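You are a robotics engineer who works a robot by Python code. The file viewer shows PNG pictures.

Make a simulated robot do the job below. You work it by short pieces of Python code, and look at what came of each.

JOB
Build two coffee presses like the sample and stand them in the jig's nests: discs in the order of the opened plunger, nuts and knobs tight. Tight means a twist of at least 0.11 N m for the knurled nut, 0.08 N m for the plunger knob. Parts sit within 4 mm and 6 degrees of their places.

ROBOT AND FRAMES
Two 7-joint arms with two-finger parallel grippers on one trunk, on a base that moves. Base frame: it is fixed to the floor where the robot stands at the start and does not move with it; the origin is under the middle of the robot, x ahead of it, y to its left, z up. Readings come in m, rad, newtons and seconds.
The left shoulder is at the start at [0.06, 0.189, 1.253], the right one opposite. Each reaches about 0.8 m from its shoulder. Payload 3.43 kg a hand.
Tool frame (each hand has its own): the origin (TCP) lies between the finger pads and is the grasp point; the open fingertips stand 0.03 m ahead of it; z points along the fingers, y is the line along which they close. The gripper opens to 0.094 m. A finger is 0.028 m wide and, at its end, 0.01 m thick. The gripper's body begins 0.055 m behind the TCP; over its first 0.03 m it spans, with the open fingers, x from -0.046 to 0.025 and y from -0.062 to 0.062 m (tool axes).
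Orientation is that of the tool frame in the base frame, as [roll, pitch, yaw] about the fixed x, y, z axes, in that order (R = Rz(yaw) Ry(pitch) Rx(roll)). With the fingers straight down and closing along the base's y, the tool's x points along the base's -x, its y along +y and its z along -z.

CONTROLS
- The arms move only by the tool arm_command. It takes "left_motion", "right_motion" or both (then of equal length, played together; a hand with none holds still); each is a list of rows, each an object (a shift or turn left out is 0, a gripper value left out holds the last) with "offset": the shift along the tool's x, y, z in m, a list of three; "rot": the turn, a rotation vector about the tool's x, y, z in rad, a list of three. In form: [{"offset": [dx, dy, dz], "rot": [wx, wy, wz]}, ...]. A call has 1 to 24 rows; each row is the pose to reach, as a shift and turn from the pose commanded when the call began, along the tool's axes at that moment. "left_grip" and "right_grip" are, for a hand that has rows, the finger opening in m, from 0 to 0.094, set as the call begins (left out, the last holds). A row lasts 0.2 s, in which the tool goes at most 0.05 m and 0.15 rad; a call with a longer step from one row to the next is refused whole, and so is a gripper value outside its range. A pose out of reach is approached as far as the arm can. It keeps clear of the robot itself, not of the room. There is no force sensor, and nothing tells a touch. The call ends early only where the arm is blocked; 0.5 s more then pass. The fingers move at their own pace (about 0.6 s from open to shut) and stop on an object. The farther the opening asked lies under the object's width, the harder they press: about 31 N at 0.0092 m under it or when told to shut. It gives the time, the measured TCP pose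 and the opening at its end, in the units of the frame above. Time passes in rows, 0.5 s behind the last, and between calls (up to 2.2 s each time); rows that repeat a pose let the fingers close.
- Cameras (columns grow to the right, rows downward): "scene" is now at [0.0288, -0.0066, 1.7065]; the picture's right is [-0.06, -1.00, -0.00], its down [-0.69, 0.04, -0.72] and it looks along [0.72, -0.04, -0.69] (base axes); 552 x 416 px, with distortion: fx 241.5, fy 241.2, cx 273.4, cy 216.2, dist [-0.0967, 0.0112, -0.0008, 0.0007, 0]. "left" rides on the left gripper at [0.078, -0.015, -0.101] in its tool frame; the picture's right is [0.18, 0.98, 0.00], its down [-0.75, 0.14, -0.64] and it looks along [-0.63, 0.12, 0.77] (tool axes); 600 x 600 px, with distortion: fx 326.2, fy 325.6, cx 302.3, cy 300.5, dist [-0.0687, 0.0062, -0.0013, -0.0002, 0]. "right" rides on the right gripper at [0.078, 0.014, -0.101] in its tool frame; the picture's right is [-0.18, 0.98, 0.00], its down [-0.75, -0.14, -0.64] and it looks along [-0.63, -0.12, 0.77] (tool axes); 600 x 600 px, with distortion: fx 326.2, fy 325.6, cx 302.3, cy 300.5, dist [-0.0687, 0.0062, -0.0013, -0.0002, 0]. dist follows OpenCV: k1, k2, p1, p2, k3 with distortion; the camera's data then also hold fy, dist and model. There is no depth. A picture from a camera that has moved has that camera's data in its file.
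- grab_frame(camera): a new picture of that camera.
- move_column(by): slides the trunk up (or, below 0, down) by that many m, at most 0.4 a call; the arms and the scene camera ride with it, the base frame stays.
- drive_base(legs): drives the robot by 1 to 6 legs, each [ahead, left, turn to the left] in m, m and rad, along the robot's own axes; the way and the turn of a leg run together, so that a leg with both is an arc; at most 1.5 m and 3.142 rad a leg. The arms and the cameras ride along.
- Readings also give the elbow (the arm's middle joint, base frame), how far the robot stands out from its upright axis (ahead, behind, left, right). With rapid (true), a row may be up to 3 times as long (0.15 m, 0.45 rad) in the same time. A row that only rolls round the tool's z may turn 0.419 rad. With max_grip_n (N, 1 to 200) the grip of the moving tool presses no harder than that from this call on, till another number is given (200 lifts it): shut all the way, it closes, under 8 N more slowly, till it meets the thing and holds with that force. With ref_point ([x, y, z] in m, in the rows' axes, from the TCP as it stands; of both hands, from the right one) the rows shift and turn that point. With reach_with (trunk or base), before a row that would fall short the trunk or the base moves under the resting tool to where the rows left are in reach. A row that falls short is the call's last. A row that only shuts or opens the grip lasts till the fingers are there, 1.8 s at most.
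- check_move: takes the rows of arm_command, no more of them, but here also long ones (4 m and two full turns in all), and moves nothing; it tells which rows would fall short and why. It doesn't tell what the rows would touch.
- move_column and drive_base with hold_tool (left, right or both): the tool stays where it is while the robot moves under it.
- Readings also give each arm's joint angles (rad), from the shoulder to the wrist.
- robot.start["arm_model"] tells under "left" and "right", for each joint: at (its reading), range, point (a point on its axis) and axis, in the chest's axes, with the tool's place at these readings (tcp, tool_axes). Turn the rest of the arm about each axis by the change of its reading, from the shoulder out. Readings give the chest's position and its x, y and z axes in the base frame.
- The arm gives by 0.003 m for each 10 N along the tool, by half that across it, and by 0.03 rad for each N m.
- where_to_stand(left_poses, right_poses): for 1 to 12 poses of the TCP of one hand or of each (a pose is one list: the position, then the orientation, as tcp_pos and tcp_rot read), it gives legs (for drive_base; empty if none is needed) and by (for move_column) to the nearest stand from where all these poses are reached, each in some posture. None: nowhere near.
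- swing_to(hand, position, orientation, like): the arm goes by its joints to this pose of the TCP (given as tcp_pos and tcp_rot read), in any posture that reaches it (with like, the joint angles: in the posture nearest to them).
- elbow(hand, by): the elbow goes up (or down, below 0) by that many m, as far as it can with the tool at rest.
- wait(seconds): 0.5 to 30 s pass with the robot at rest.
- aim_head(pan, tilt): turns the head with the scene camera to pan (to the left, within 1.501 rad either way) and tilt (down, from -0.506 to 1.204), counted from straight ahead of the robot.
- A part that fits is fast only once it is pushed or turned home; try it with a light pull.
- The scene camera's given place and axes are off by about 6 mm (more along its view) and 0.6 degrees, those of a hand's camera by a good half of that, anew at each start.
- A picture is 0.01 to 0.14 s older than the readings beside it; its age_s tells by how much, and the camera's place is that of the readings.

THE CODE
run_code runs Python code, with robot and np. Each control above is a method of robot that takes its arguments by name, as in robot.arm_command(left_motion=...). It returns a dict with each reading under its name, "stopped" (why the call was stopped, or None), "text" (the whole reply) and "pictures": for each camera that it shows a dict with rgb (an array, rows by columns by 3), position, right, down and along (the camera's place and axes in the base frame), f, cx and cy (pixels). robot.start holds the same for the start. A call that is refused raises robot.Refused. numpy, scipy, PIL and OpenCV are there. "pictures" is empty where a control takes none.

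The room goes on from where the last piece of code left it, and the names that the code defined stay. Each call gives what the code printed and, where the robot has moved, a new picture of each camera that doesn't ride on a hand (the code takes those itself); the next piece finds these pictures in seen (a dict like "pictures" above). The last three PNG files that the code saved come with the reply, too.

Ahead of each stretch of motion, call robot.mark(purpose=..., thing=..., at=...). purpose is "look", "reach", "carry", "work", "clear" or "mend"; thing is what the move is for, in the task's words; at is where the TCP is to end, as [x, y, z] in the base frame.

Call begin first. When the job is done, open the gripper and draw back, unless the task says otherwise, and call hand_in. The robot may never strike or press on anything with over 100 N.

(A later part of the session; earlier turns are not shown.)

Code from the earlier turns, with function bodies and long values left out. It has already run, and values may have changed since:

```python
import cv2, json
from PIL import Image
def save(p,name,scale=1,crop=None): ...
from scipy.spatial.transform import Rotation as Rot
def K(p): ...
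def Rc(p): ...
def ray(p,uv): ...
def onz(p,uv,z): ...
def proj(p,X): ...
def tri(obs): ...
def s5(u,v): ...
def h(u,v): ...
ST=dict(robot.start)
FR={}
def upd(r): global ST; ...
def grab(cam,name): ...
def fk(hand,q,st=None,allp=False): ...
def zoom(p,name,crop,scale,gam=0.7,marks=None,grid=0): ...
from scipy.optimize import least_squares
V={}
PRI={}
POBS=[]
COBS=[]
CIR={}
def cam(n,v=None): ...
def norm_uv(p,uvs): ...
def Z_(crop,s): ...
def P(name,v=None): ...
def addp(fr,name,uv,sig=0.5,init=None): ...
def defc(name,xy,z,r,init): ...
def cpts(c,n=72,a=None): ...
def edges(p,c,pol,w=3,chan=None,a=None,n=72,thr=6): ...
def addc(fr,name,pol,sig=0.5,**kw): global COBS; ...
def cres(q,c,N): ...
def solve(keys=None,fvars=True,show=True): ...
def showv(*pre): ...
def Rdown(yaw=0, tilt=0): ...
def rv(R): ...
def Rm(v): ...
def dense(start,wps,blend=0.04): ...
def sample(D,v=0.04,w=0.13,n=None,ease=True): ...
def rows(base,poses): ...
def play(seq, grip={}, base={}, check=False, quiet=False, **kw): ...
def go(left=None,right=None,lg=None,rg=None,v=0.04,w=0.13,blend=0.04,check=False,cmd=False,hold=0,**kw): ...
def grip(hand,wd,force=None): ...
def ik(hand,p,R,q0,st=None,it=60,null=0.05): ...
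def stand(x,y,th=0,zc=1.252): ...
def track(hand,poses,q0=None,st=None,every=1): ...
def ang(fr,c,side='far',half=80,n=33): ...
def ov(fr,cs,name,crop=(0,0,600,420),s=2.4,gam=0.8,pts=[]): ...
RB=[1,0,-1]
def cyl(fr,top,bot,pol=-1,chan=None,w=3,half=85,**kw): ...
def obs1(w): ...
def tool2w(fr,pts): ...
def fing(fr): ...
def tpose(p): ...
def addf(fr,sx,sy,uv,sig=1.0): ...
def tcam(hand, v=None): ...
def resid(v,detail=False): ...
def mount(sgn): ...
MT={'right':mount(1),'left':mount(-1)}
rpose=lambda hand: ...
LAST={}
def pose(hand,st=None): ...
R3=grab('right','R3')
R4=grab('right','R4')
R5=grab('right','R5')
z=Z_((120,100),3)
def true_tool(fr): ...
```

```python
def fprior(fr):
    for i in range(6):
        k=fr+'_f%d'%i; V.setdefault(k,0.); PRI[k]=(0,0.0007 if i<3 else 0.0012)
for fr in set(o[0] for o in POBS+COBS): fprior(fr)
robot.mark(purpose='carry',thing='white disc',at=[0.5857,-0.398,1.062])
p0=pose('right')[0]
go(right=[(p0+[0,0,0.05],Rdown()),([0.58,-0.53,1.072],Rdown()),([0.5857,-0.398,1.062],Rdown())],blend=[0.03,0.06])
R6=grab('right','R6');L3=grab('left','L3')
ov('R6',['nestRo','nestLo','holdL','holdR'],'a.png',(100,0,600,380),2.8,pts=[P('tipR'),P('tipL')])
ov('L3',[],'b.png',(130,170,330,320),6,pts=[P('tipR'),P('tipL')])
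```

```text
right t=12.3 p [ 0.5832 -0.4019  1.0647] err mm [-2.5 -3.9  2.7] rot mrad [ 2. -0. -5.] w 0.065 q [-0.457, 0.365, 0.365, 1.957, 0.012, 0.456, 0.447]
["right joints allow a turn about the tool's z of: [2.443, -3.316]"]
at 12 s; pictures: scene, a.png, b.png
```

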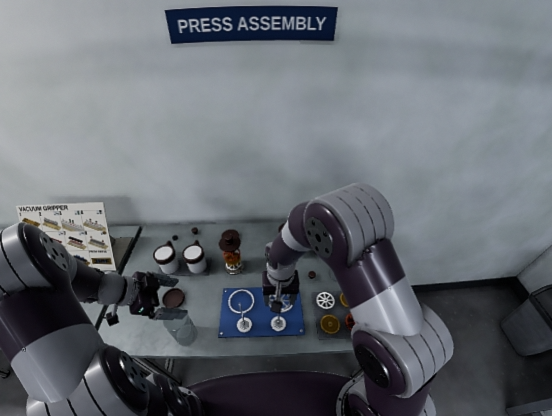

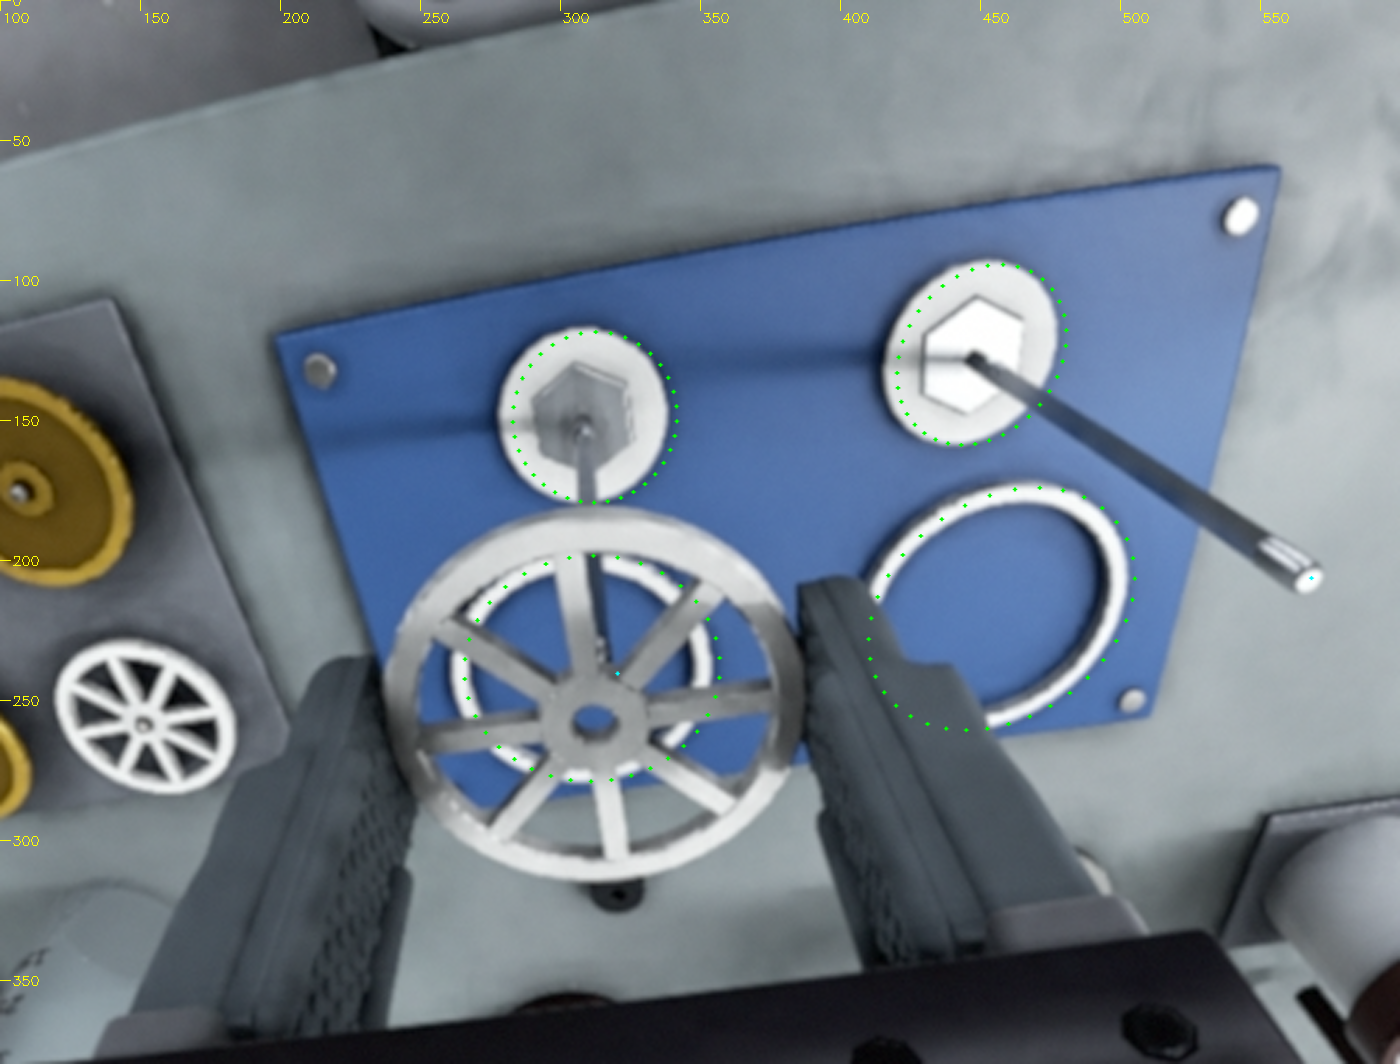

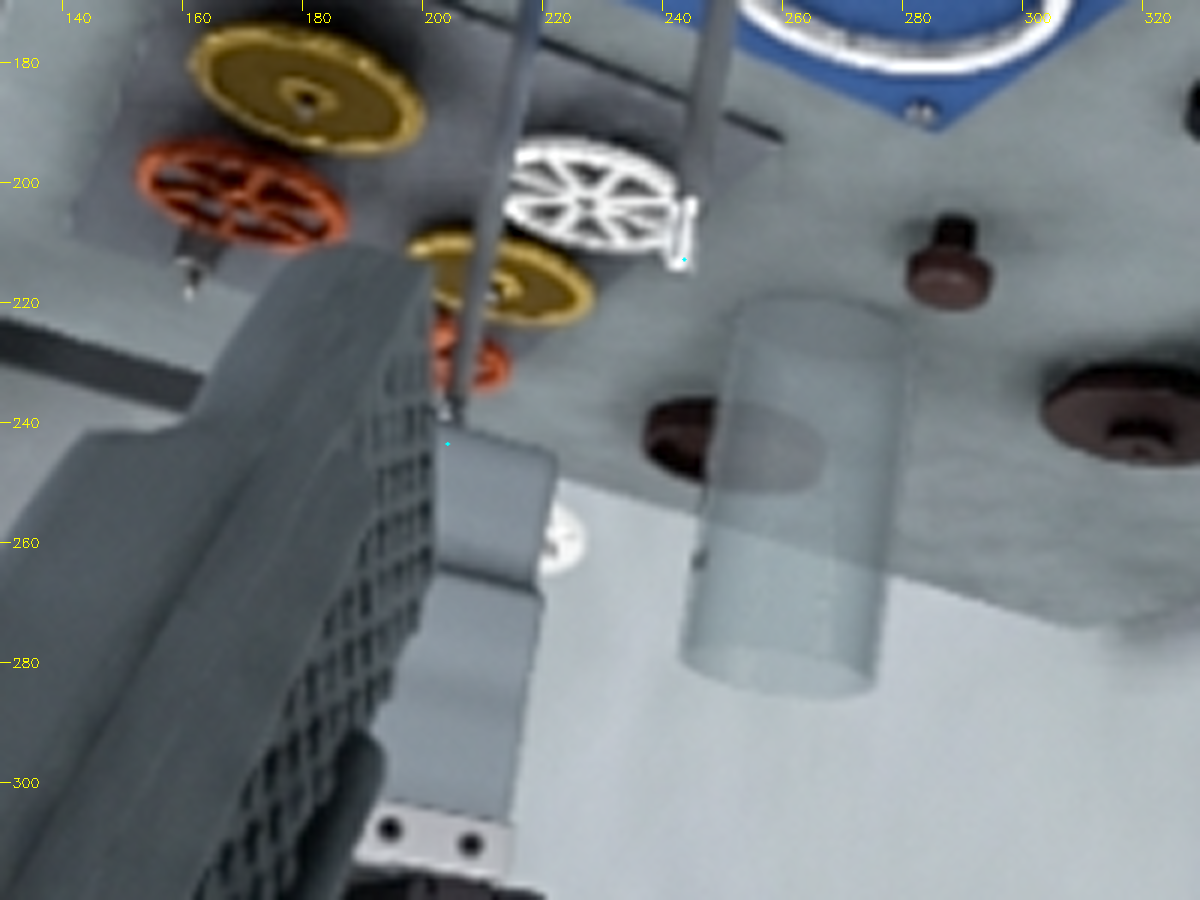

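```python
def fprior(fr,st=0.001,sr=0.003):
    for i in range(6):
        k=fr+'_f%d'%i; V.setdefault(k,0.); PRI[k]=(0,st if i<3 else sr)
z=Z_((100,0),2.8)
for n,xy in dict(sFR=(319,370),sFL=(1241,215),sBL=(1132,700),tipL=(1308,580),pY2=(17,493)).items(): addp('R6',n,z(*xy),0.5)
for fr in set(o[0] for o in POBS+COBS): fprior(fr)
solve(show=False)
for w in(3,1.5):
    cyl('R6','holdL','holdLb',w=w,chan=[1,0,0]); cyl('R6','holdR','holdRb',w=w,chan=[1,0,0],half=65); cyl('R6','W1','W1b',w=w)
    addc('R6','nestLo',-1,a=np.arange(10,110,5),w=w,chan=[1,0,0]); addc('R6','nestLi',1,a=np.arange(150,250,5),w=w,chan=[1,0,0])
    solve(show=w<2)
showv('nest','hold','plate','W','O','Y','tip','sF','sB')
def frep(L):
  for fr in L:
    a=true_tool(fr); b=pose(FR[fr]['cam'],FR[fr]['st']); c=tpose(fr)
    print(fr,a[0],'read',(b[0]-a[0])*1e3,np.round(rv(b[1]@a[1].T)*1e3,1),'cam',(c[0]-a[0])*1e3,np.round(rv(c[1]@a[1].T)*1e3,1))
frep(['R0','R1','R2','R3','R4','R6','L0','L1','L2'])
print([d for d in resid(V,True) if d[0]=='R6'])
ov('R6',['nestRo','nestLo','holdL','holdR'],'a.png',(220,100,400,330),5.5,pts=[P('tipR'),P('tipL')])
```

```text
cost 130.40317795095544
scene [-0.0033 -0.0016 -0.003  -0.0007 -0.0018 -0.0059] [0.0039 0.004  0.0034 0.0046 0.0041 0.0036]
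left [-0.0014 -0.0017  0.0003  0.0034  0.0001 -0.0005] [0.0004 0.0005 0.0011 0.0023 0.0022 0.0019]
right [-0.0042  0.0015  0.0029 -0.0027  0.0013 -0.0049] [0.0004 0.0005 0.0012 0.0021 0.002  0.0019]
sFL.x=0.5614(0.9)  sFL.y=-0.2013(0.7)  sFL.z=0.8590(1.4)  sBL.x=0.7267(1.1)  sBL.y=-0.2039(0.8)  sBL.z=0.8597(1.3)  sBR.x=0.7238(1.0)  sBR.y=-0.4801(0.8)  sBR.z=0.8585(1.3)  tipL.x=0.5887(0.8)  tipL.y=-0.2793(0.6)  tipL.z=1.0244(1.1)  sFR.x=0.5577(0.9)  sFR.y=-0.4771(0.8)  sFR.z=0.8594(1.5)  tipR.x=0.5861(1.4)  tipR.y=-0.3987(2.1)  tipR.z=1.0253(1.8)  nestL.x=0.6786(0.9)  nestL.y=-0.2661(0.7)  nest.z=0.8644(1.2)  nest.ro=0.0476(0.2)  nest.ri=0.0426(0.2)  nestR.x=0.6765(0.9)  nestR.y=-0.4159(0.8)  holdL.x=0.5886(0.8)  holdL.y=-0.2798(0.6)  hold.z=0.8627(1.2)  hold.r=0.0258(0.1)  holdR.x=0.5869(0.8)  holdR.y=-0.3997(0.7)  W2.x=0.5676(0.9)  W2.y=-0.7598(0.6)  W.z=0.8724(1.3)  W.r=0.0331(0.1)  O2.x=0.5689(0.9)  O2.y=-0.6695(0.6)  O.z=0.8731(1.3)  O.r=0.0340(0.1)  Y2.x=0.5697(0.9)  Y2.y=-0.5804(0.6)  Y.z=0.8731(1.2)  Y.r=0.0329(0.2)  O1.x=0.6579(1.0)  O1.y=-0.7619(0.6)  Y1.x=0.6590(100.0)  Y1.y=-0.6670(100.0)  W1.x=0.6600(1.0)  W1.y=-0.5811(0.6)  W.zb=0.8686(1.2)  O.zb=0.8681(1.4)  Y.zb=0.8691(1.2)  plate.z=0.8582(1.2)  
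R0 [ 0.3233 -0.434   1.1179] read [-2.1431  0.263  -0.9282] [0.6 5.4 0.9] cam [ 0.0618 -0.5182 -0.0364] [-0.4 -0.1 -1.6]
R1 [ 0.5432 -0.7969  1.1156] read [-0.2689  1.2816  0.2306] [0.6 5.3 0.5] cam [0.1218 0.3803 0.6299] [ 0.2 -0.2 -1.1]
R2 [ 0.5669 -0.7561  0.9516] read [-0.9845  1.4557  1.2555] [0.1 4.3 2.5] cam [0.1985 0.3486 0.024 ] [ 0.5 -0.1  0. ]
R3 [ 0.5667 -0.7592  0.8938] read [-1.4492  1.666   2.6722] [0.3 3.5 2.3] cam [ 0.1907 -0.5611 -0.13  ] [ 1.3 -1.1  0.2]
R4 [ 0.5672 -0.7585  0.8941] read [-1.6044  1.5039  2.6759] [4.3 5.1 1. ] cam [ 0.3696  0.773  -0.5397] [ 1.6 -0.9  0.7]
R6 [ 0.5838 -0.4007  1.064 ] read [-0.2812  1.5595 -0.1579] [-0.7  6.3  0.1] cam [-0.6264 -1.2816  0.7276] [-3.1  2.1 -2. ]
L0 [0.4391 0.1512 1.1459] read [0.6036 1.1865 0.5716] [-1.3  8.3 -0.8] cam [-0.234  -0.1641 -0.0334] [-0.4  0.7 -0.3]
L1 [ 0.6603 -0.2109  1.1457] read [-0.8583  0.366   0.1228] [0.4 4.5 0.2] cam [ 0.4757  0.897  -0.5106] [ 2.9 -0.6  0.8]
L2 [ 0.5602 -0.1082  1.1307] read [-0.7838  0.443  -0.2542] [ 3.5  2.1 -1.8] cam [-0.8565  0.0574  0.086 ] [-1.2  0.8 -2.1]
[('R6', 'sFR', array([-0.13,  0.14])), ('R6', 'sFL', array([0.08, 0.16])), ('R6', 'sBL', array([-0.02, -0.15])), ('R6', 'tipL', array([-0.02, -0.15])), ('R6', 'pY2', array([ 0.17, -0.05])), ('R6', 'holdL', 32, -0.18, 0.22), ('R6', 'holdLb', 33, -0.28, 0.49), ('R6', 'holdR', 31, 0.03, 0.12), ('R6', 'holdRb', 33, 0.1, 0.24), ('R6', 'W1', 33, -0.01, 0.08), ('R6', 'W1b', 32, -0.07, 0.23), ('R6', 'nestLo', 20, 0.08, 0.08), ('R6', 'nestLi', 20, 0.12, 0.14)]
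at 12 s; pictures: a.png
```

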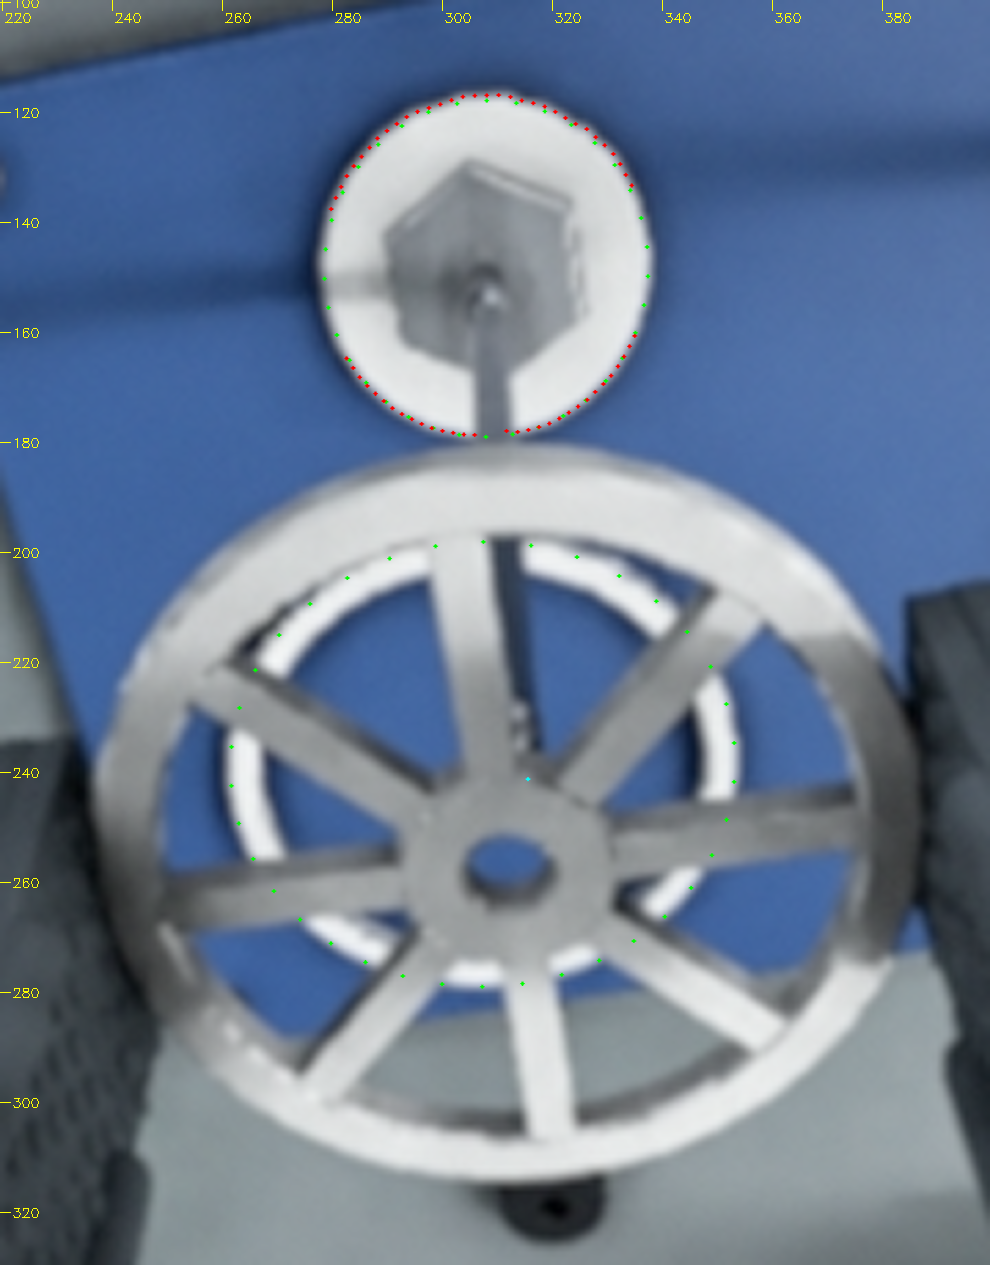

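```python
def mount(sgn):
    al=np.array([-0.078,-0.0145*sgn,0.0948]); al/=np.linalg.norm(al)
    rt=np.cross([0,0,-1.],al); rt/=np.linalg.norm(rt); dn=np.cross(al,rt)
    return np.array([0.078,0.0145*sgn,-0.101]),np.array([rt,dn,al]).T
MT={'right':mount(1),'left':mount(-1)}
_resid1=resid
def resid(v,detail=False):
    o=_resid1(v,detail)
    if detail: return o
    return np.r_[o,[(v['tip'+s+a]-v['hold'+s+a])/0.0005 for s in'LR' for a in('.x','.y')],(v['tipL.z']-v['tipR.z'])/0.0002]
solve(); showv('tip','hold','f.')
def fitcyl(q,c0,th,pol=-1,chan=None,ws=(4,2,1.5),free='xyz',half=70,sgn=1,arcs=None,thr=6,pz=0.003):
    # c0=[x,y,z_of_face_toward_camera,r]; th: offset in z of the other face. q has rgb
    c=np.array(c0,float); idx=['xyzr'.index(k) for k in free]; sd=np.array([.005,.005,pz,.002])
    for w in ws:
        cb=c+[0,0,th,0]
        a1=ang(q,c,'far',half) if arcs is None else arcs[0]; a2=ang(q,c,'near',half) if arcs is None else arcs[1]
        e1=edges(q,c,pol,w,chan,a1,thr=thr); e2=edges(q,cb,pol,w,chan,a2,thr=thr)
        N1=norm_uv(q,e1) if len(e1) else np.zeros((0,3)); N2=norm_uv(q,e2) if len(e2) else np.zeros((0,3))
        def f(x):
            cc=c.copy(); cc[idx]=x
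            return np.r_[cres(q,cc,N1),cres(q,cc+[0,0,th,0],N2),((cc-c0)/sd)[idx]]
        s=least_squares(f,c[idx],x_scale=.001,loss='cauchy',f_scale=0.5); c[idx]=s.x
    return c,np.r_[e1,e2],(len(e1),len(e2),round(float(np.median(np.abs(s.fun))),2))
def tq(fr):
    q=tcam(FR[fr]['cam']); q['rgb']=FR[fr]['rgb']; return q
c,e,info=fitcyl(tq('R6'),[0,0,0.0215,V['W.r']],0.004,pol=0,half=60); print(c,info)
hl=edges(tq('R6'),[c[0],c[1],c[2],.0038],0,2,[1,0,-1],n=24,thr=2)
zoom(R6,'a.png',(220,170,400,330),6,marks=[(e,(255,0,0)),proj(tq('R6'),cpts([c[0],c[1],c[2],.0038],16)),(proj(tq('R6'),cpts([c[0],c[1],c[2]+.004,.0038],16)),(255,255,0))])
pt,Rt=true_tool('R6'); hole=pt+Rt@[c[0],c[1],c[2]+.004]; print(hole,P('tipR'),rv(Rt@Rdown().T))
```

```text
cost 130.62565427374057
scene [-0.0026 -0.0014 -0.0029 -0.001  -0.0023 -0.0055] [0.0037 0.0039 0.0034 0.0045 0.004  0.0035]
left [-0.0015 -0.0023  0.0003  0.0035  0.0003 -0.0004] [0.0004 0.0005 0.0011 0.0022 0.0022 0.0019]
right [-0.0042  0.0008  0.003  -0.0025  0.0012 -0.0048] [0.0004 0.0005 0.0012 0.002  0.002  0.0019]
tipL.x=0.5882(0.8)  tipL.y=-0.2794(0.6)  tipL.z=1.0240(1.1)  tipR.x=0.5864(0.9)  tipR.y=-0.3995(0.8)  tipR.z=1.0240(1.1)  holdL.x=0.5882(0.8)  holdL.y=-0.2797(0.6)  hold.z=0.8622(1.1)  hold.r=0.0258(0.1)  holdR.x=0.5865(0.8)  holdR.y=-0.3995(0.7)  f.a=0.0136(0.3)  f.d=0.0005(0.4)  f.z=0.0300(0.5)  
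[-0.001  -0.      0.0221  0.0331] (32, 29, 0.11)
[ 0.5844 -0.4005  1.0375] [ 0.5864 -0.3995  1.024 ] [ 0.0063  0.0023 -0.0027]
at 12 s; pictures: a.png
```

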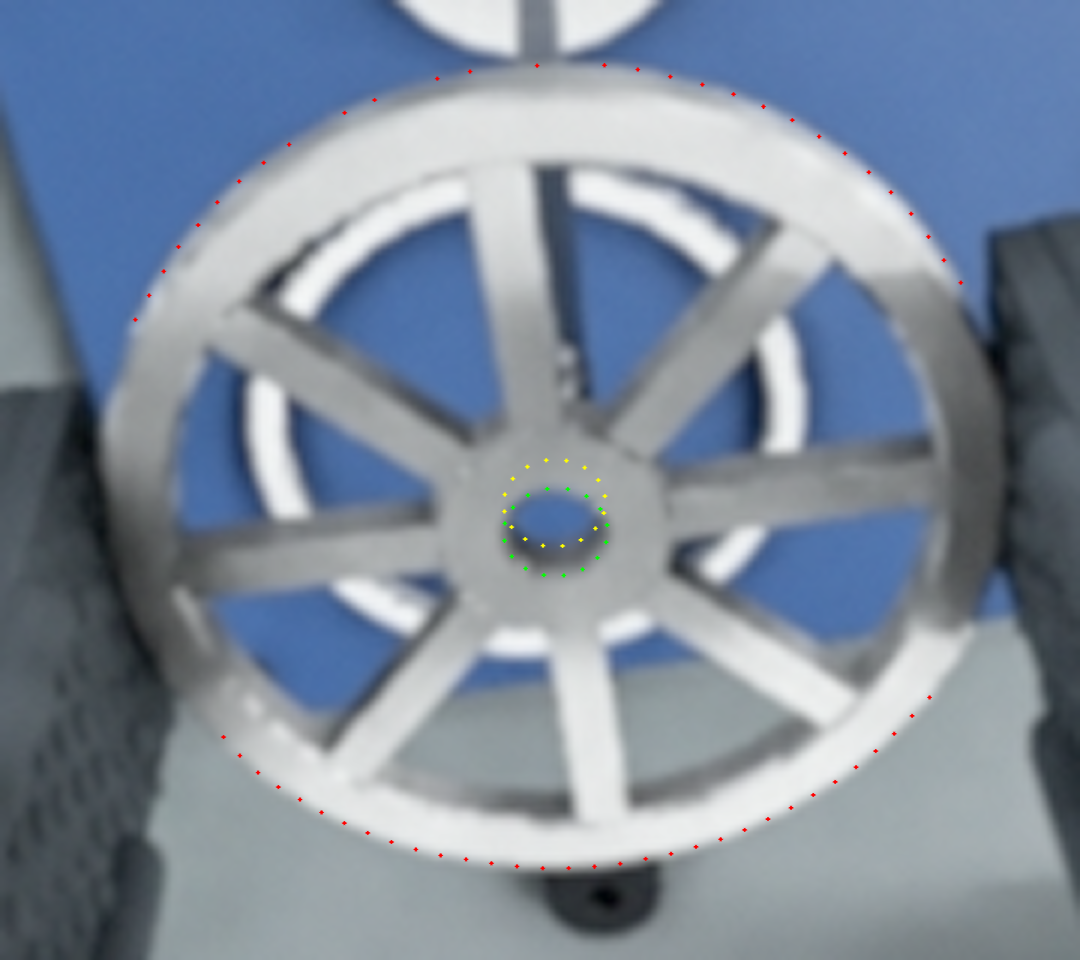

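```python
def rel(hand,ds,drot=None,v=0.03,g=None,blend=0.01,hold=0,R=None,**kw):
    # world-frame relative waypoints from the commanded pose
    B=(pose(hand)[0],R if R is not None else pose(hand)[1]); ds=np.atleast_2d(ds); R1=B[1] if drot is None else Rm(drot)@B[1]
    seq=sample(dense(B,[(B[0]+d,R1) for d in ds],blend),v); seq+=[seq[-1]]*hold
    return play({hand:seq},{} if g is None else {hand:g},{hand:B},**kw)
def screw_uv(q,X,w=9):
    u=proj(q,X); im=q['rgb'].astype(float)
    if not(w+3<u[0]<596-w and w+3<u[1]<596-w): return None
    rad=0.005*q['f']/np.linalg.norm(X-q['position'])
    x0,y0=int(u[0])-w-3,int(u[1])-w-3; s=im[y0:y0+2*w+7,x0:x0+2*w+7]
    b=(s[...,2]-s[...,0])/(s[...,2]+s[...,0]+10); m_=(b<0.16).astype(np.uint8)
    n,lab,stats,cen=cv2.connectedComponentsWithStats(m_)
    best=None
    for i in range(1,n):
        x,y,ww,hh,A=stats[i]
        if x==0 or y==0 or x+ww==m_.shape[1] or y+hh==m_.shape[0] or A<rad*rad*1.2: continue
        best=cen[i]+[x0,y0]
    return best
def localize(fr,circ=('nestLo','nestLi','nestRo','nestRi','holdL','holdR'),tips=(),show=True,extra=()):
    fprior(fr); ks=[fr+'_f%d'%i for i in range(6)]
    q=cam(fr); po=[(P(n),norm_uv(q,[u])[0]) for n in('sFL','sFR','sBL','sBR') for u in [screw_uv(q,P(n))] if u is not None]
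    po+=[(np.array(X),norm_uv(q,[u])[0]) for X,u in extra]
    co=[]
    for w in([None] if len(po)>1 else [])+[3,1.5]:
        q=cam(fr)
        if w:
            co=[]
            for nm in circ:
                inner=nm.endswith('i'); e=edges(q,nm,1 if inner else -1,w,[1,0,0],ang(q,nm,'near' if inner else 'far',85),thr=25)
                if len(e)>5: co.append(([V[k] for k in CIR[nm]],norm_uv(q,e)))
        def f(x):
            v=dict(V); v.update(zip(ks,x)); q=cam(fr,v); out=[]
            for X,N in po: c=(X-q['position'])@q['_R']; out.append((c[:2]/c[2]-N[:2])*q['f']/0.4)
            for c,N in co: e=cres(q,c,N); out.append(np.sign(e)*np.sqrt(0.16*np.log1p(e*e/0.16))/0.6)
            out.append(np.array(x)/[.001,.001,.001,.003,.003,.003]); return np.concatenate(out)
        s=least_squares(f,[V[k] for k in ks],x_scale=.001); V.update(zip(ks,s.x))
    if show: print(fr,'loc: screws',len(po),np.round(s.fun[:2*len(po)]*.4,1),'edges',[len(N) for c,N in co],'corr',np.round(s.x*1e3,1))
    return true_tool(fr)
print([screw_uv(cam('R6'),P(n)) for n in('sFL','sFR','sBL')],[o[4] for o in POBS if o[0]=='R6'][:3])
HC=np.array([c[0],c[1],c[2]+.004])
rel('right',[P('tipR')+[0,0,0.002]-hole])
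R7=grab('right','R7'); pt,Rt=localize('R7'); print('hole-tip',(pt+Rt@HC-P('tipR'))*1e3, rpose('right')[0])
ov('R7',['nestRo','nestLo','holdL','holdR'],'a.png',(220,100,400,330),5.5,pts=[P('tipR'),P('tipL')])
```

```text
[array([543.044 ,  76.9623]), array([213.9271, 131.625 ]), array([503.8909, 249.6727])] [(213.60714285714286, 131.82142857142858), (542.8928571428571, 76.46428571428572), (503.9642857142857, 249.67857142857144)]
right t=12.9 p [ 0.585  -0.3987  1.0516] err mm [ 0.3  2.2 -1.2] rot mrad [0. 0. 2.] w 0.065 q [-0.459, 0.393, 0.377, 1.943, 0.01, 0.428, 0.45]
["right joints allow a turn about the tool's z of: [2.443, -3.316]"]
R7 loc: screws 3 [-0.3 -0.5 -0.4  0.2  0.  -0.1] edges [23, 23, 21, 24, 30, 30] corr [-0.2  0.7 -0.5 -0.4  0.2  0.9]
hole-tip [-0.2338  0.7034  2.3722] [ 0.5853 -0.3974  1.0532]
at 13 s; pictures: scene, a.png
```

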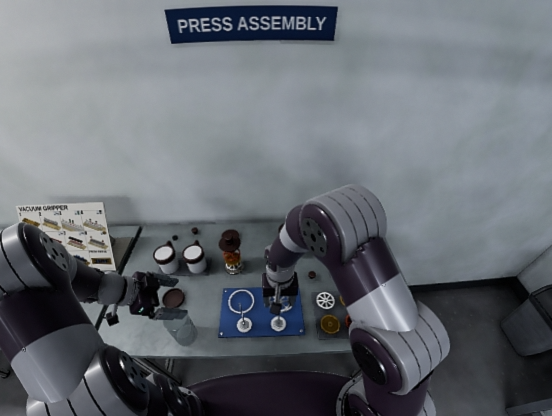

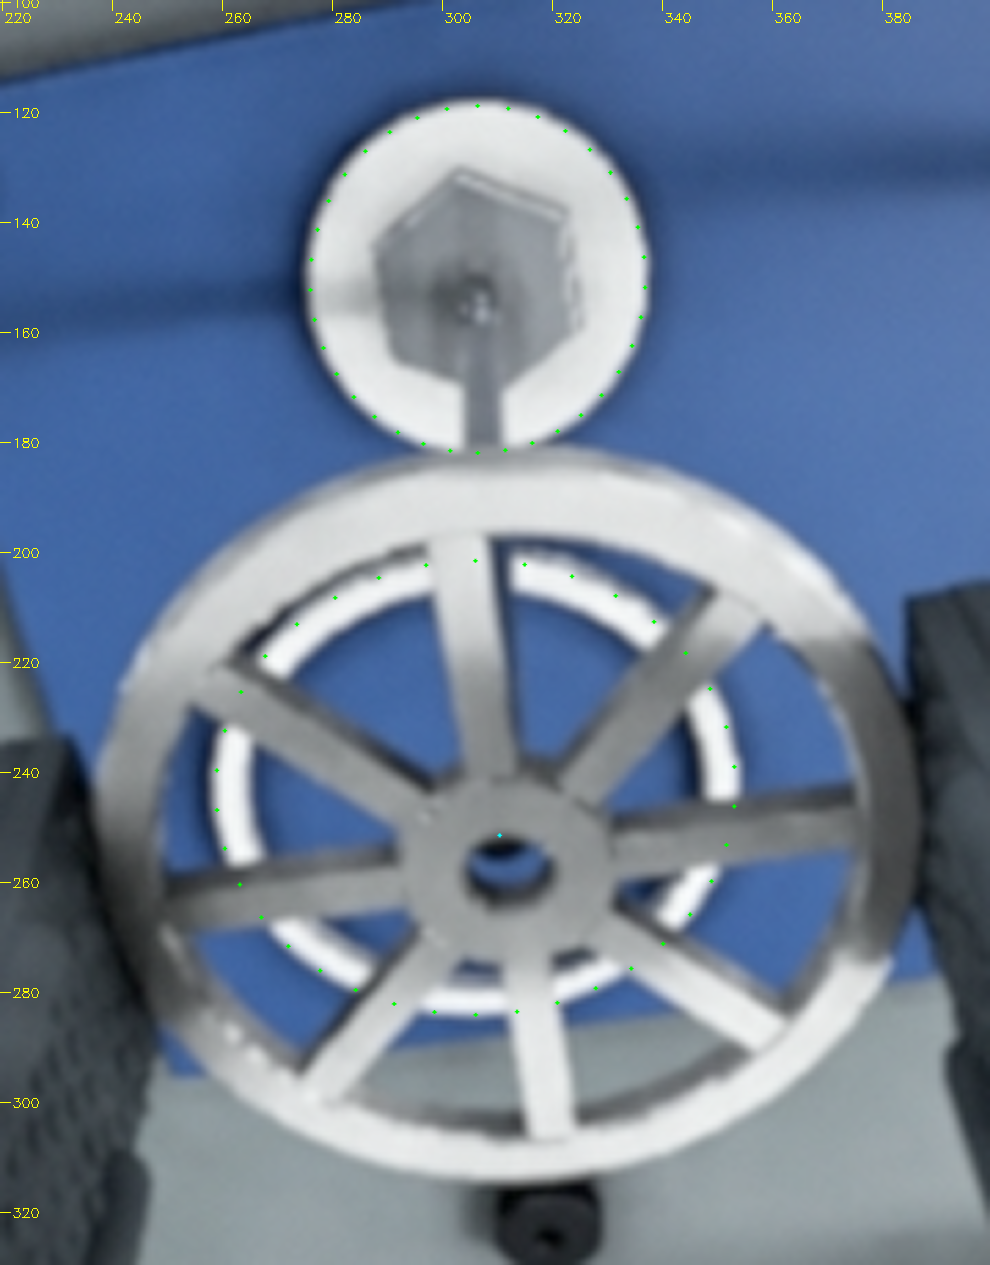

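```python
d=P('tipR')-(pt+Rt@HC)
rel('right',[[d[0],d[1],-0.002],[d[0],d[1],-0.010],[d[0],d[1],-0.075]],v=0.018,R=Rt)
R8=grab('right','R8'); pt,Rt=localize('R8'); print('hole-tip',(pt+Rt@HC-P('tipR'))*1e3, rpose('right')[0])
ov('R8',['nestRo','nestLo','holdL','holdR'],'a.png',(150,80,500,420),3,pts=[P('tipR'),P('tipL')])
```

```text
right t=14.4 p [ 0.5876 -0.4002  0.9766] err mm [ 2.3 -0.8  0. ] rot mrad [-1. -1. -1.] w 0.065 q [-0.454, 0.579, 0.466, 1.85, 0.019, 0.248, 0.435]
["right joints allow a turn about the tool's z of: [2.443, -3.316]"]
R8 loc: screws 3 [-0.3  0.2  0.2 -0.2 -0.2  0. ] edges [23, 21, 29, 12, 30, 20] corr [ 0.1  0.3 -0.7  1.4  0.4  0.2]
hole-tip [  1.7686  -0.3881 -72.8725] [ 0.5866 -0.3984  0.9781]
at 14 s; pictures: scene, a.png
```

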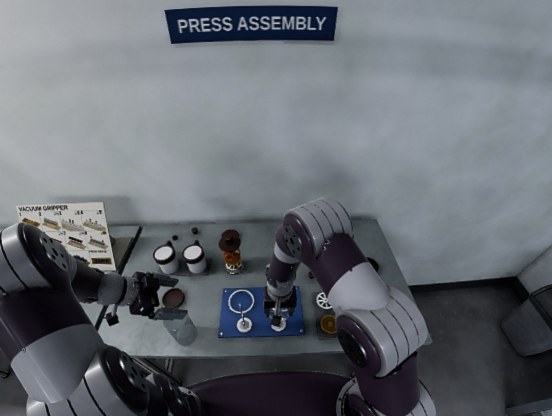

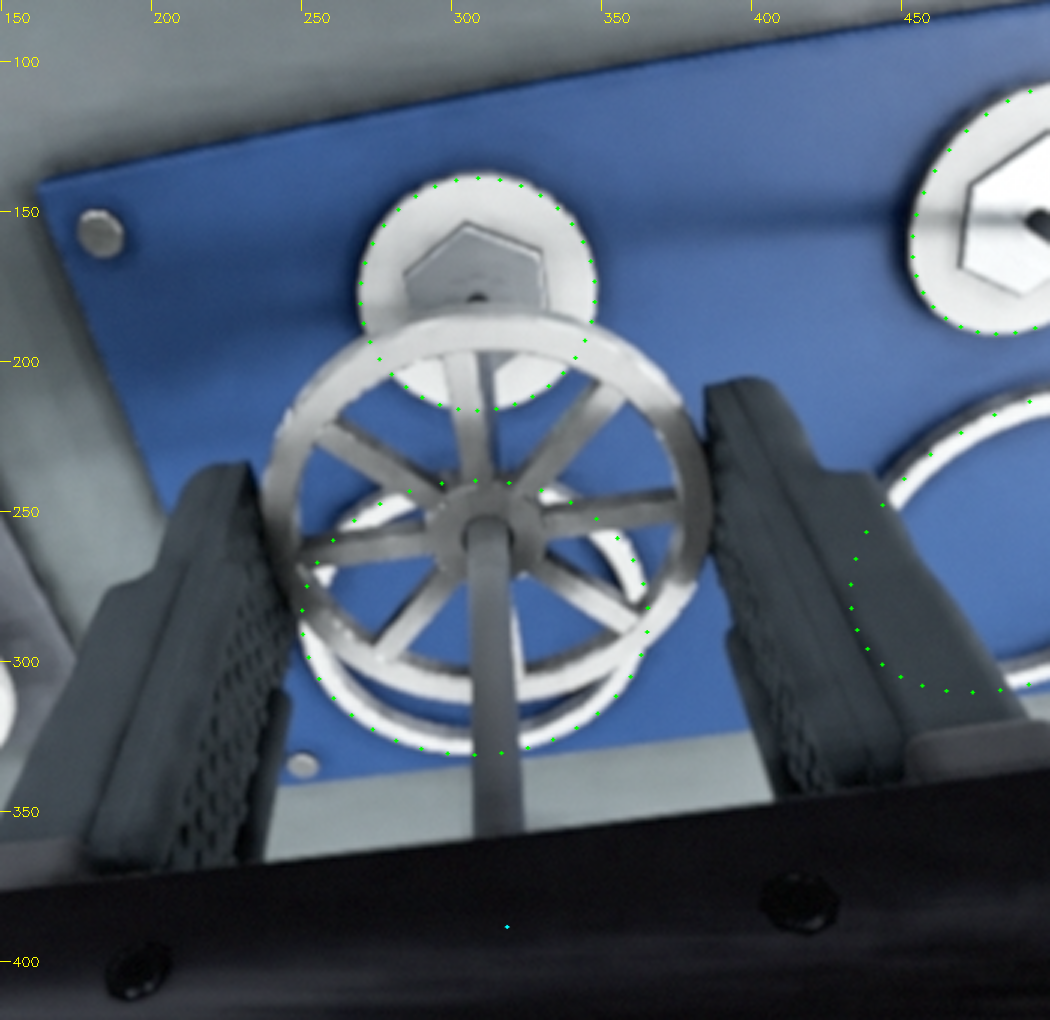

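```python
robot.mark(purpose='clear',thing='white disc',at=[0.586,-0.4,0.977])
grip('right',0.078)
R9=grab('right','R9'); L4=grab('left','L4')
a=zoom(R9,None,(200,80,420,300),3.5); b=zoom(L4,None,(170,70,280,180),7)
Image.fromarray(np.hstack([a,b])).save('a.png')
```

```text
right grip -> 0.0778 p [ 0.5875 -0.4003  0.9767] None
at 15 s; pictures: scene, a.png
```

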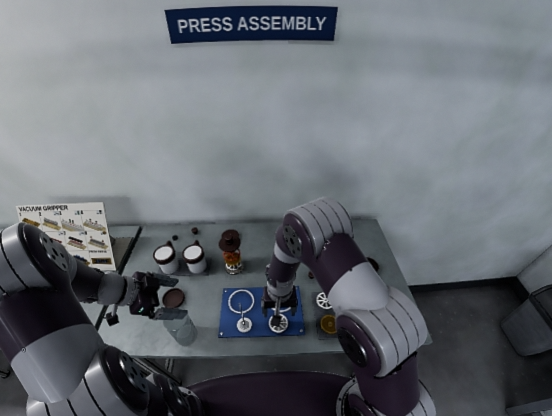

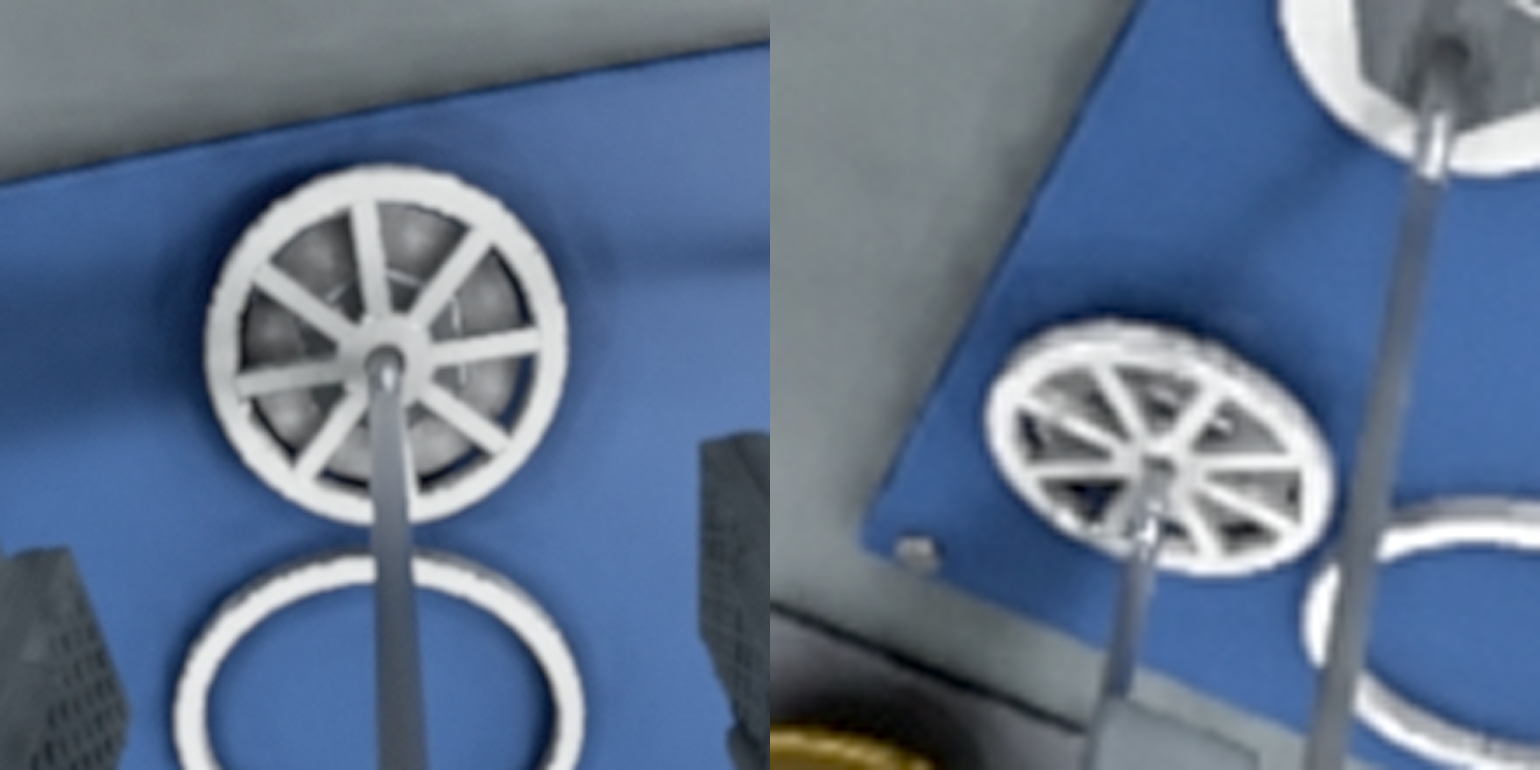

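```python
NF=[10]
def snap(hand):
    NF[0]+=1; n=hand[0].upper()+str(NF[0]); grab(hand,n); return n
def disc_in(nm):
    fr=snap('right'); q=cam(fr); k=nm[0]
    c,e,info=fitcyl(q,[V[nm+'.x'],V[nm+'.y'],V[k+'.z'],V[k+'.r']],-0.004,chan=None if k=='W' else RB,ws=(7,3,1.5),half=75,pz=0.001)
    pt,Rt=true_tool(fr); print(fr,'disc',c,info,'tool',pt)
    zoom(FR[fr],'a.png',(150,100,480,380),3,marks=[(e,(0,255,0))])
    assert info[2]<0.4 and min(info[:2])>15
    d=np.array([c[0],c[1],c[2]+0.0212])-pt
    rel('right',[[d[0],d[1],d[2]*0.6],d],drot=rv(Rdown()@Rt.T),R=Rt)
    fr=snap('right'); q=cam(fr); c,e,info=fitcyl(q,c,-0.004,chan=None if k=='W' else RB,ws=(5,3,1.5),half=60); pt,Rt=true_tool(fr)
    off=c[:3]-pt; print('disc-tcp mm',off*1e3,info)
    assert abs(off[0])<0.003 and abs(off[1])<0.002 and -0.0245<off[2]<-0.017
    grip('right',0.0,force=15)
robot.mark(purpose='reach',thing='yellow disc',at=[V['Y2.x'],V['Y2.y'],0.894])
go(right=[([0.550,-0.401,0.992],Rdown()),([0.552,-0.47,0.992],Rdown()),([V['Y2.x'],V['Y2.y'],0.965],Rdown()),([V['Y2.x'],V['Y2.y'],0.925],Rdown())],blend=[0.012,0.03,0.03])
disc_in('Y2')
```

```text
right t=17.3 p [ 0.5703 -0.5815  0.9246] err mm [ 1.1 -1.1 -0.4] rot mrad [-2. -1. -0.] w 0.0778 q [0.103, 0.613, 0.639, 1.88, -0.138, 0.009, 0.033]
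["right joints allow a turn about the tool's z of: [5.934, -5.76]"]
R11 disc [ 0.5695 -0.5795  0.8722  0.0329] (33, 33, 0.16) tool [ 0.5703 -0.5815  0.9246]
right t=18.2 p [ 0.5678 -0.5785  0.8938] err mm [-1.7  1.   0.4] rot mrad [ 0.  0. -1.] w 0.0778 q [0.096, 0.628, 0.785, 1.733, -0.108, -0.005, 0.009]
["right joints allow a turn about the tool's z of: [5.934, -5.76]"]
disc-tcp mm [  1.1476  -0.427  -21.3285] (33, 33, 0.1)
right grip -> 0.0657 p [ 0.5681 -0.5791  0.8927] None
at 19 s; pictures: scene, a.png
```

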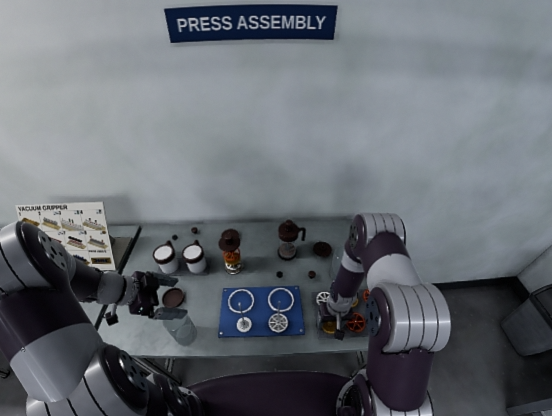

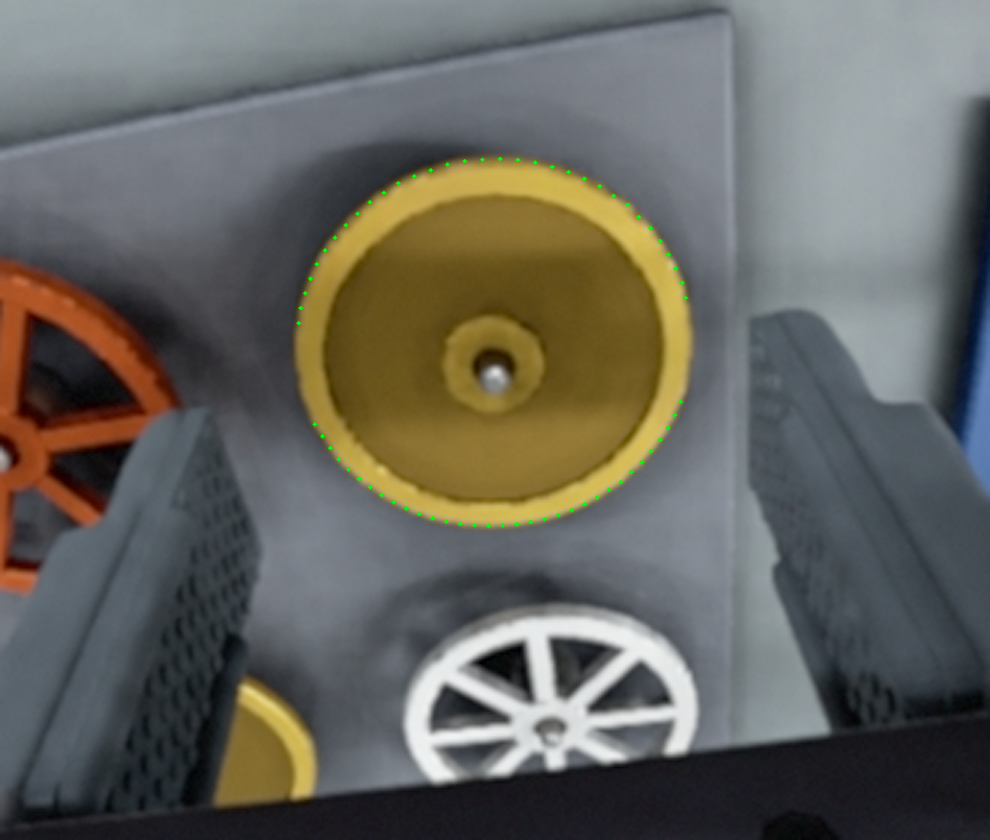

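```python
def held_disc(fr,k):
    c,e,info=fitcyl(tq(fr),[0,0,0.0215,V[k+'.r']],0.004,pol=0 if k=='W' else -1,chan=None if k=='W' else RB,half=60,ws=(6,3,1.5),pz=0.001)
    print('held',c,info); return np.array([c[0],c[1],c[2]+.004]),e
def where(s,HC,circ,pic='a.png'):
    fr=snap('right'); pt,Rt=localize(fr,circ=circ); d=P('tip'+s)-(pt+Rt@HC); print('tip-hole mm',d*1e3,'tilt',rv(Rt@Rdown().T)*1e3)
    if pic: zoom(FR[fr],pic,(220,100,400,330),4,marks=[(proj(cam(fr),P('tip'+s)),(0,255,255)),proj(tq(fr),cpts([*HC,.0038],12))])
    return fr,pt,Rt,d
def carry_disc(k,s,circ):
    global HC
    T=P('tip'+s); p0=pose('right')[0]
    robot.mark(purpose='carry',thing={'W':'white','Y':'yellow','O':'orange'}[k]+' disc',at=[T[0],T[1],0.977])
    wp=[(p0+[0,0,0.06],Rdown()),([0.585,-0.49,1.075],Rdown())]+([([0.587,-0.34,1.075],Rdown())] if s=='L' else [])+[([T[0]-0.001,T[1],1.062],Rdown())]
    go(right=wp,blend=[0.04,0.05,0.05])
    fr=snap('right'); HC,e=held_disc(fr,k)
    pt,Rt=localize(fr,circ=circ); d=T-(pt+Rt@HC); print('tip-hole mm',d*1e3)
    rel('right',[d+[0,0,0.002]],R=Rt)
    return where(s,HC,circ)
CR=('nestLo','nestLi','holdL')
fr,pt,Rt,d=carry_disc('Y','R',CR)
```

```text
right t=21.7 p [ 0.5859 -0.4013  1.0632] err mm [ 0.5 -1.8  1.2] rot mrad [-4. -2.  1.] w 0.0657 q [-0.459, 0.278, 0.522, 1.852, -0.007, 0.49, 0.463]
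["right joints allow a turn about the tool's z of: [2.443, -3.316]"]
held [-0.0007  0.0001  0.0208  0.0329] (33, 32, 0.14)
R13 loc: screws 3 [-0.3 -0.3 -0.2 -0.   0.1 -0. ] edges [23, 24, 30] corr [ 0.5  0.1 -0.7  1.3  0.6 -0.3]
tip-hole mm [  0.1986   1.0579 -14.8342]
right t=22.4 p [ 0.5849 -0.4     1.0515] err mm [-1.2  0.2  1.2] rot mrad [-0. -2. -3.] w 0.0657 q [-0.464, 0.305, 0.538, 1.841, -0.007, 0.459, 0.468]
["right joints allow a turn about the tool's z of: [2.443, -3.316]"]
R14 loc: screws 3 [-0.2 -0.4 -0.1  0.1 -0.1 -0.1] edges [23, 23, 30] corr [ 1.2  0.3  0.2  1.5  0.4 -1.1]
tip-hole mm [ 0.3056 -0.658  -2.5737] tilt [-3.5276 -0.7534  0.0904]
at 22 s; pictures: scene, a.png
```

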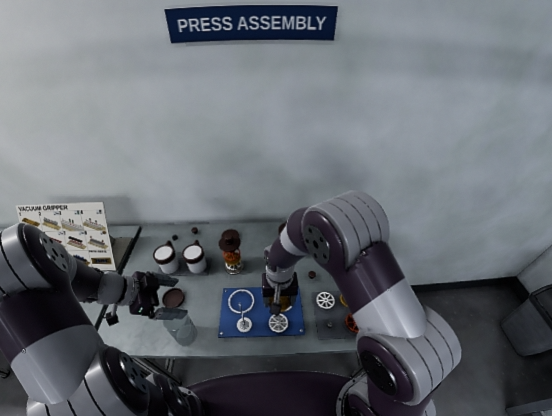

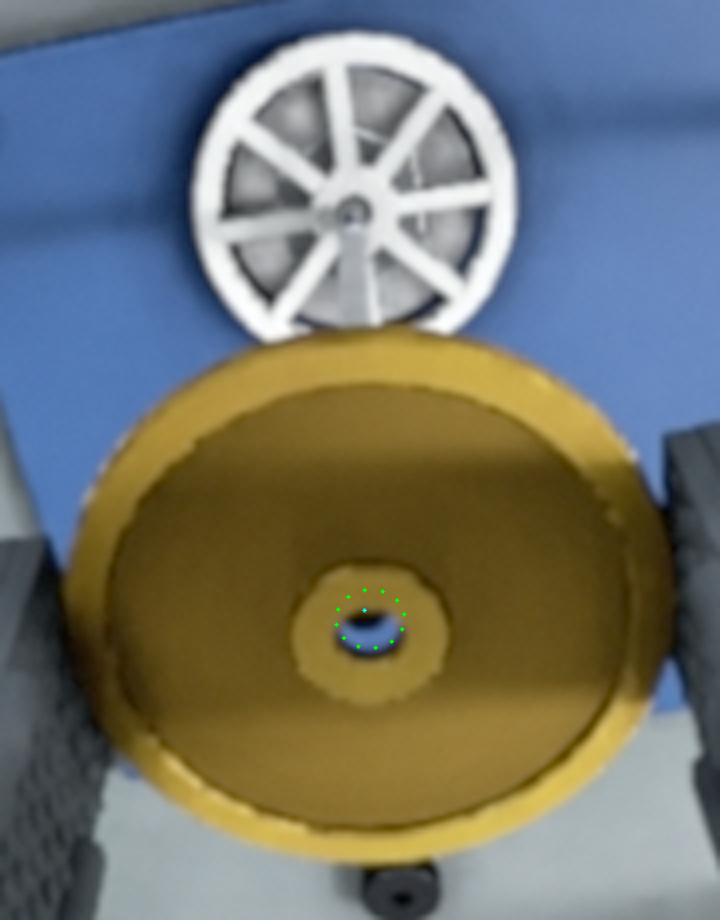

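```python
def thread_down(s,k,circ,d,Rt,dx=-0.001):
    rel('right',[[d[0],d[1],-0.002],[d[0],d[1],-0.010],[d[0]+dx,d[1],d[2]-0.0725]],v=0.018,R=Rt)
    fr,pt,Rt,d=where(s,HC,circ,None); h2,e=held_disc(fr,k); print('shift in hand mm',(h2-HC)*1e3)
    zoom(FR[fr],'a.png',(200,100,420,370),3.5)
    return np.abs(h2-HC).max()<0.002
def let_go(k,s):
    robot.mark(purpose='clear',thing={'W':'white','Y':'yellow','O':'orange'}[k]+' disc',at=[float(x) for x in pose('right')[0]])
    grip('right',0.078); a=zoom(FR[snap('right')],None,(200,80,420,300),3); b=zoom(FR[snap('left')],None,(170,70,280,180) if s=='R' else (210,20,320,130),6)
    Image.fromarray(np.hstack([a,b])).save('b.png')
if thread_down('R','Y',CR,d,Rt): let_go('Y','R')
```

```text
right t=23.9 p [ 0.5846 -0.3976  0.9773] err mm [0.3 3.1 0.8] rot mrad [ 1. -2. -1.] w 0.0657 q [-0.468, 0.487, 0.625, 1.751, -0.012, 0.279, 0.476]
["right joints allow a turn about the tool's z of: [2.443, -3.491]"]
R15 loc: screws 3 [-0.1 -0.1  0.3 -0.4 -0.2 -0.2] edges [22, 20, 30] corr [ 0.2 -0.1  0.6  2.2 -0.7 -0.3]
tip-hole mm [ 0.9997 -1.9643 72.2371] tilt [-3.2465 -0.3806 -1.6107]
held [-0.001   0.0001  0.021   0.0329] (30, 33, 0.23)
shift in hand mm [-0.3211  0.0551  0.1929]
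right grip -> 0.0779 p [ 0.5843 -0.3975  0.9762] None
at 25 s; pictures: scene, a.png, b.png
```

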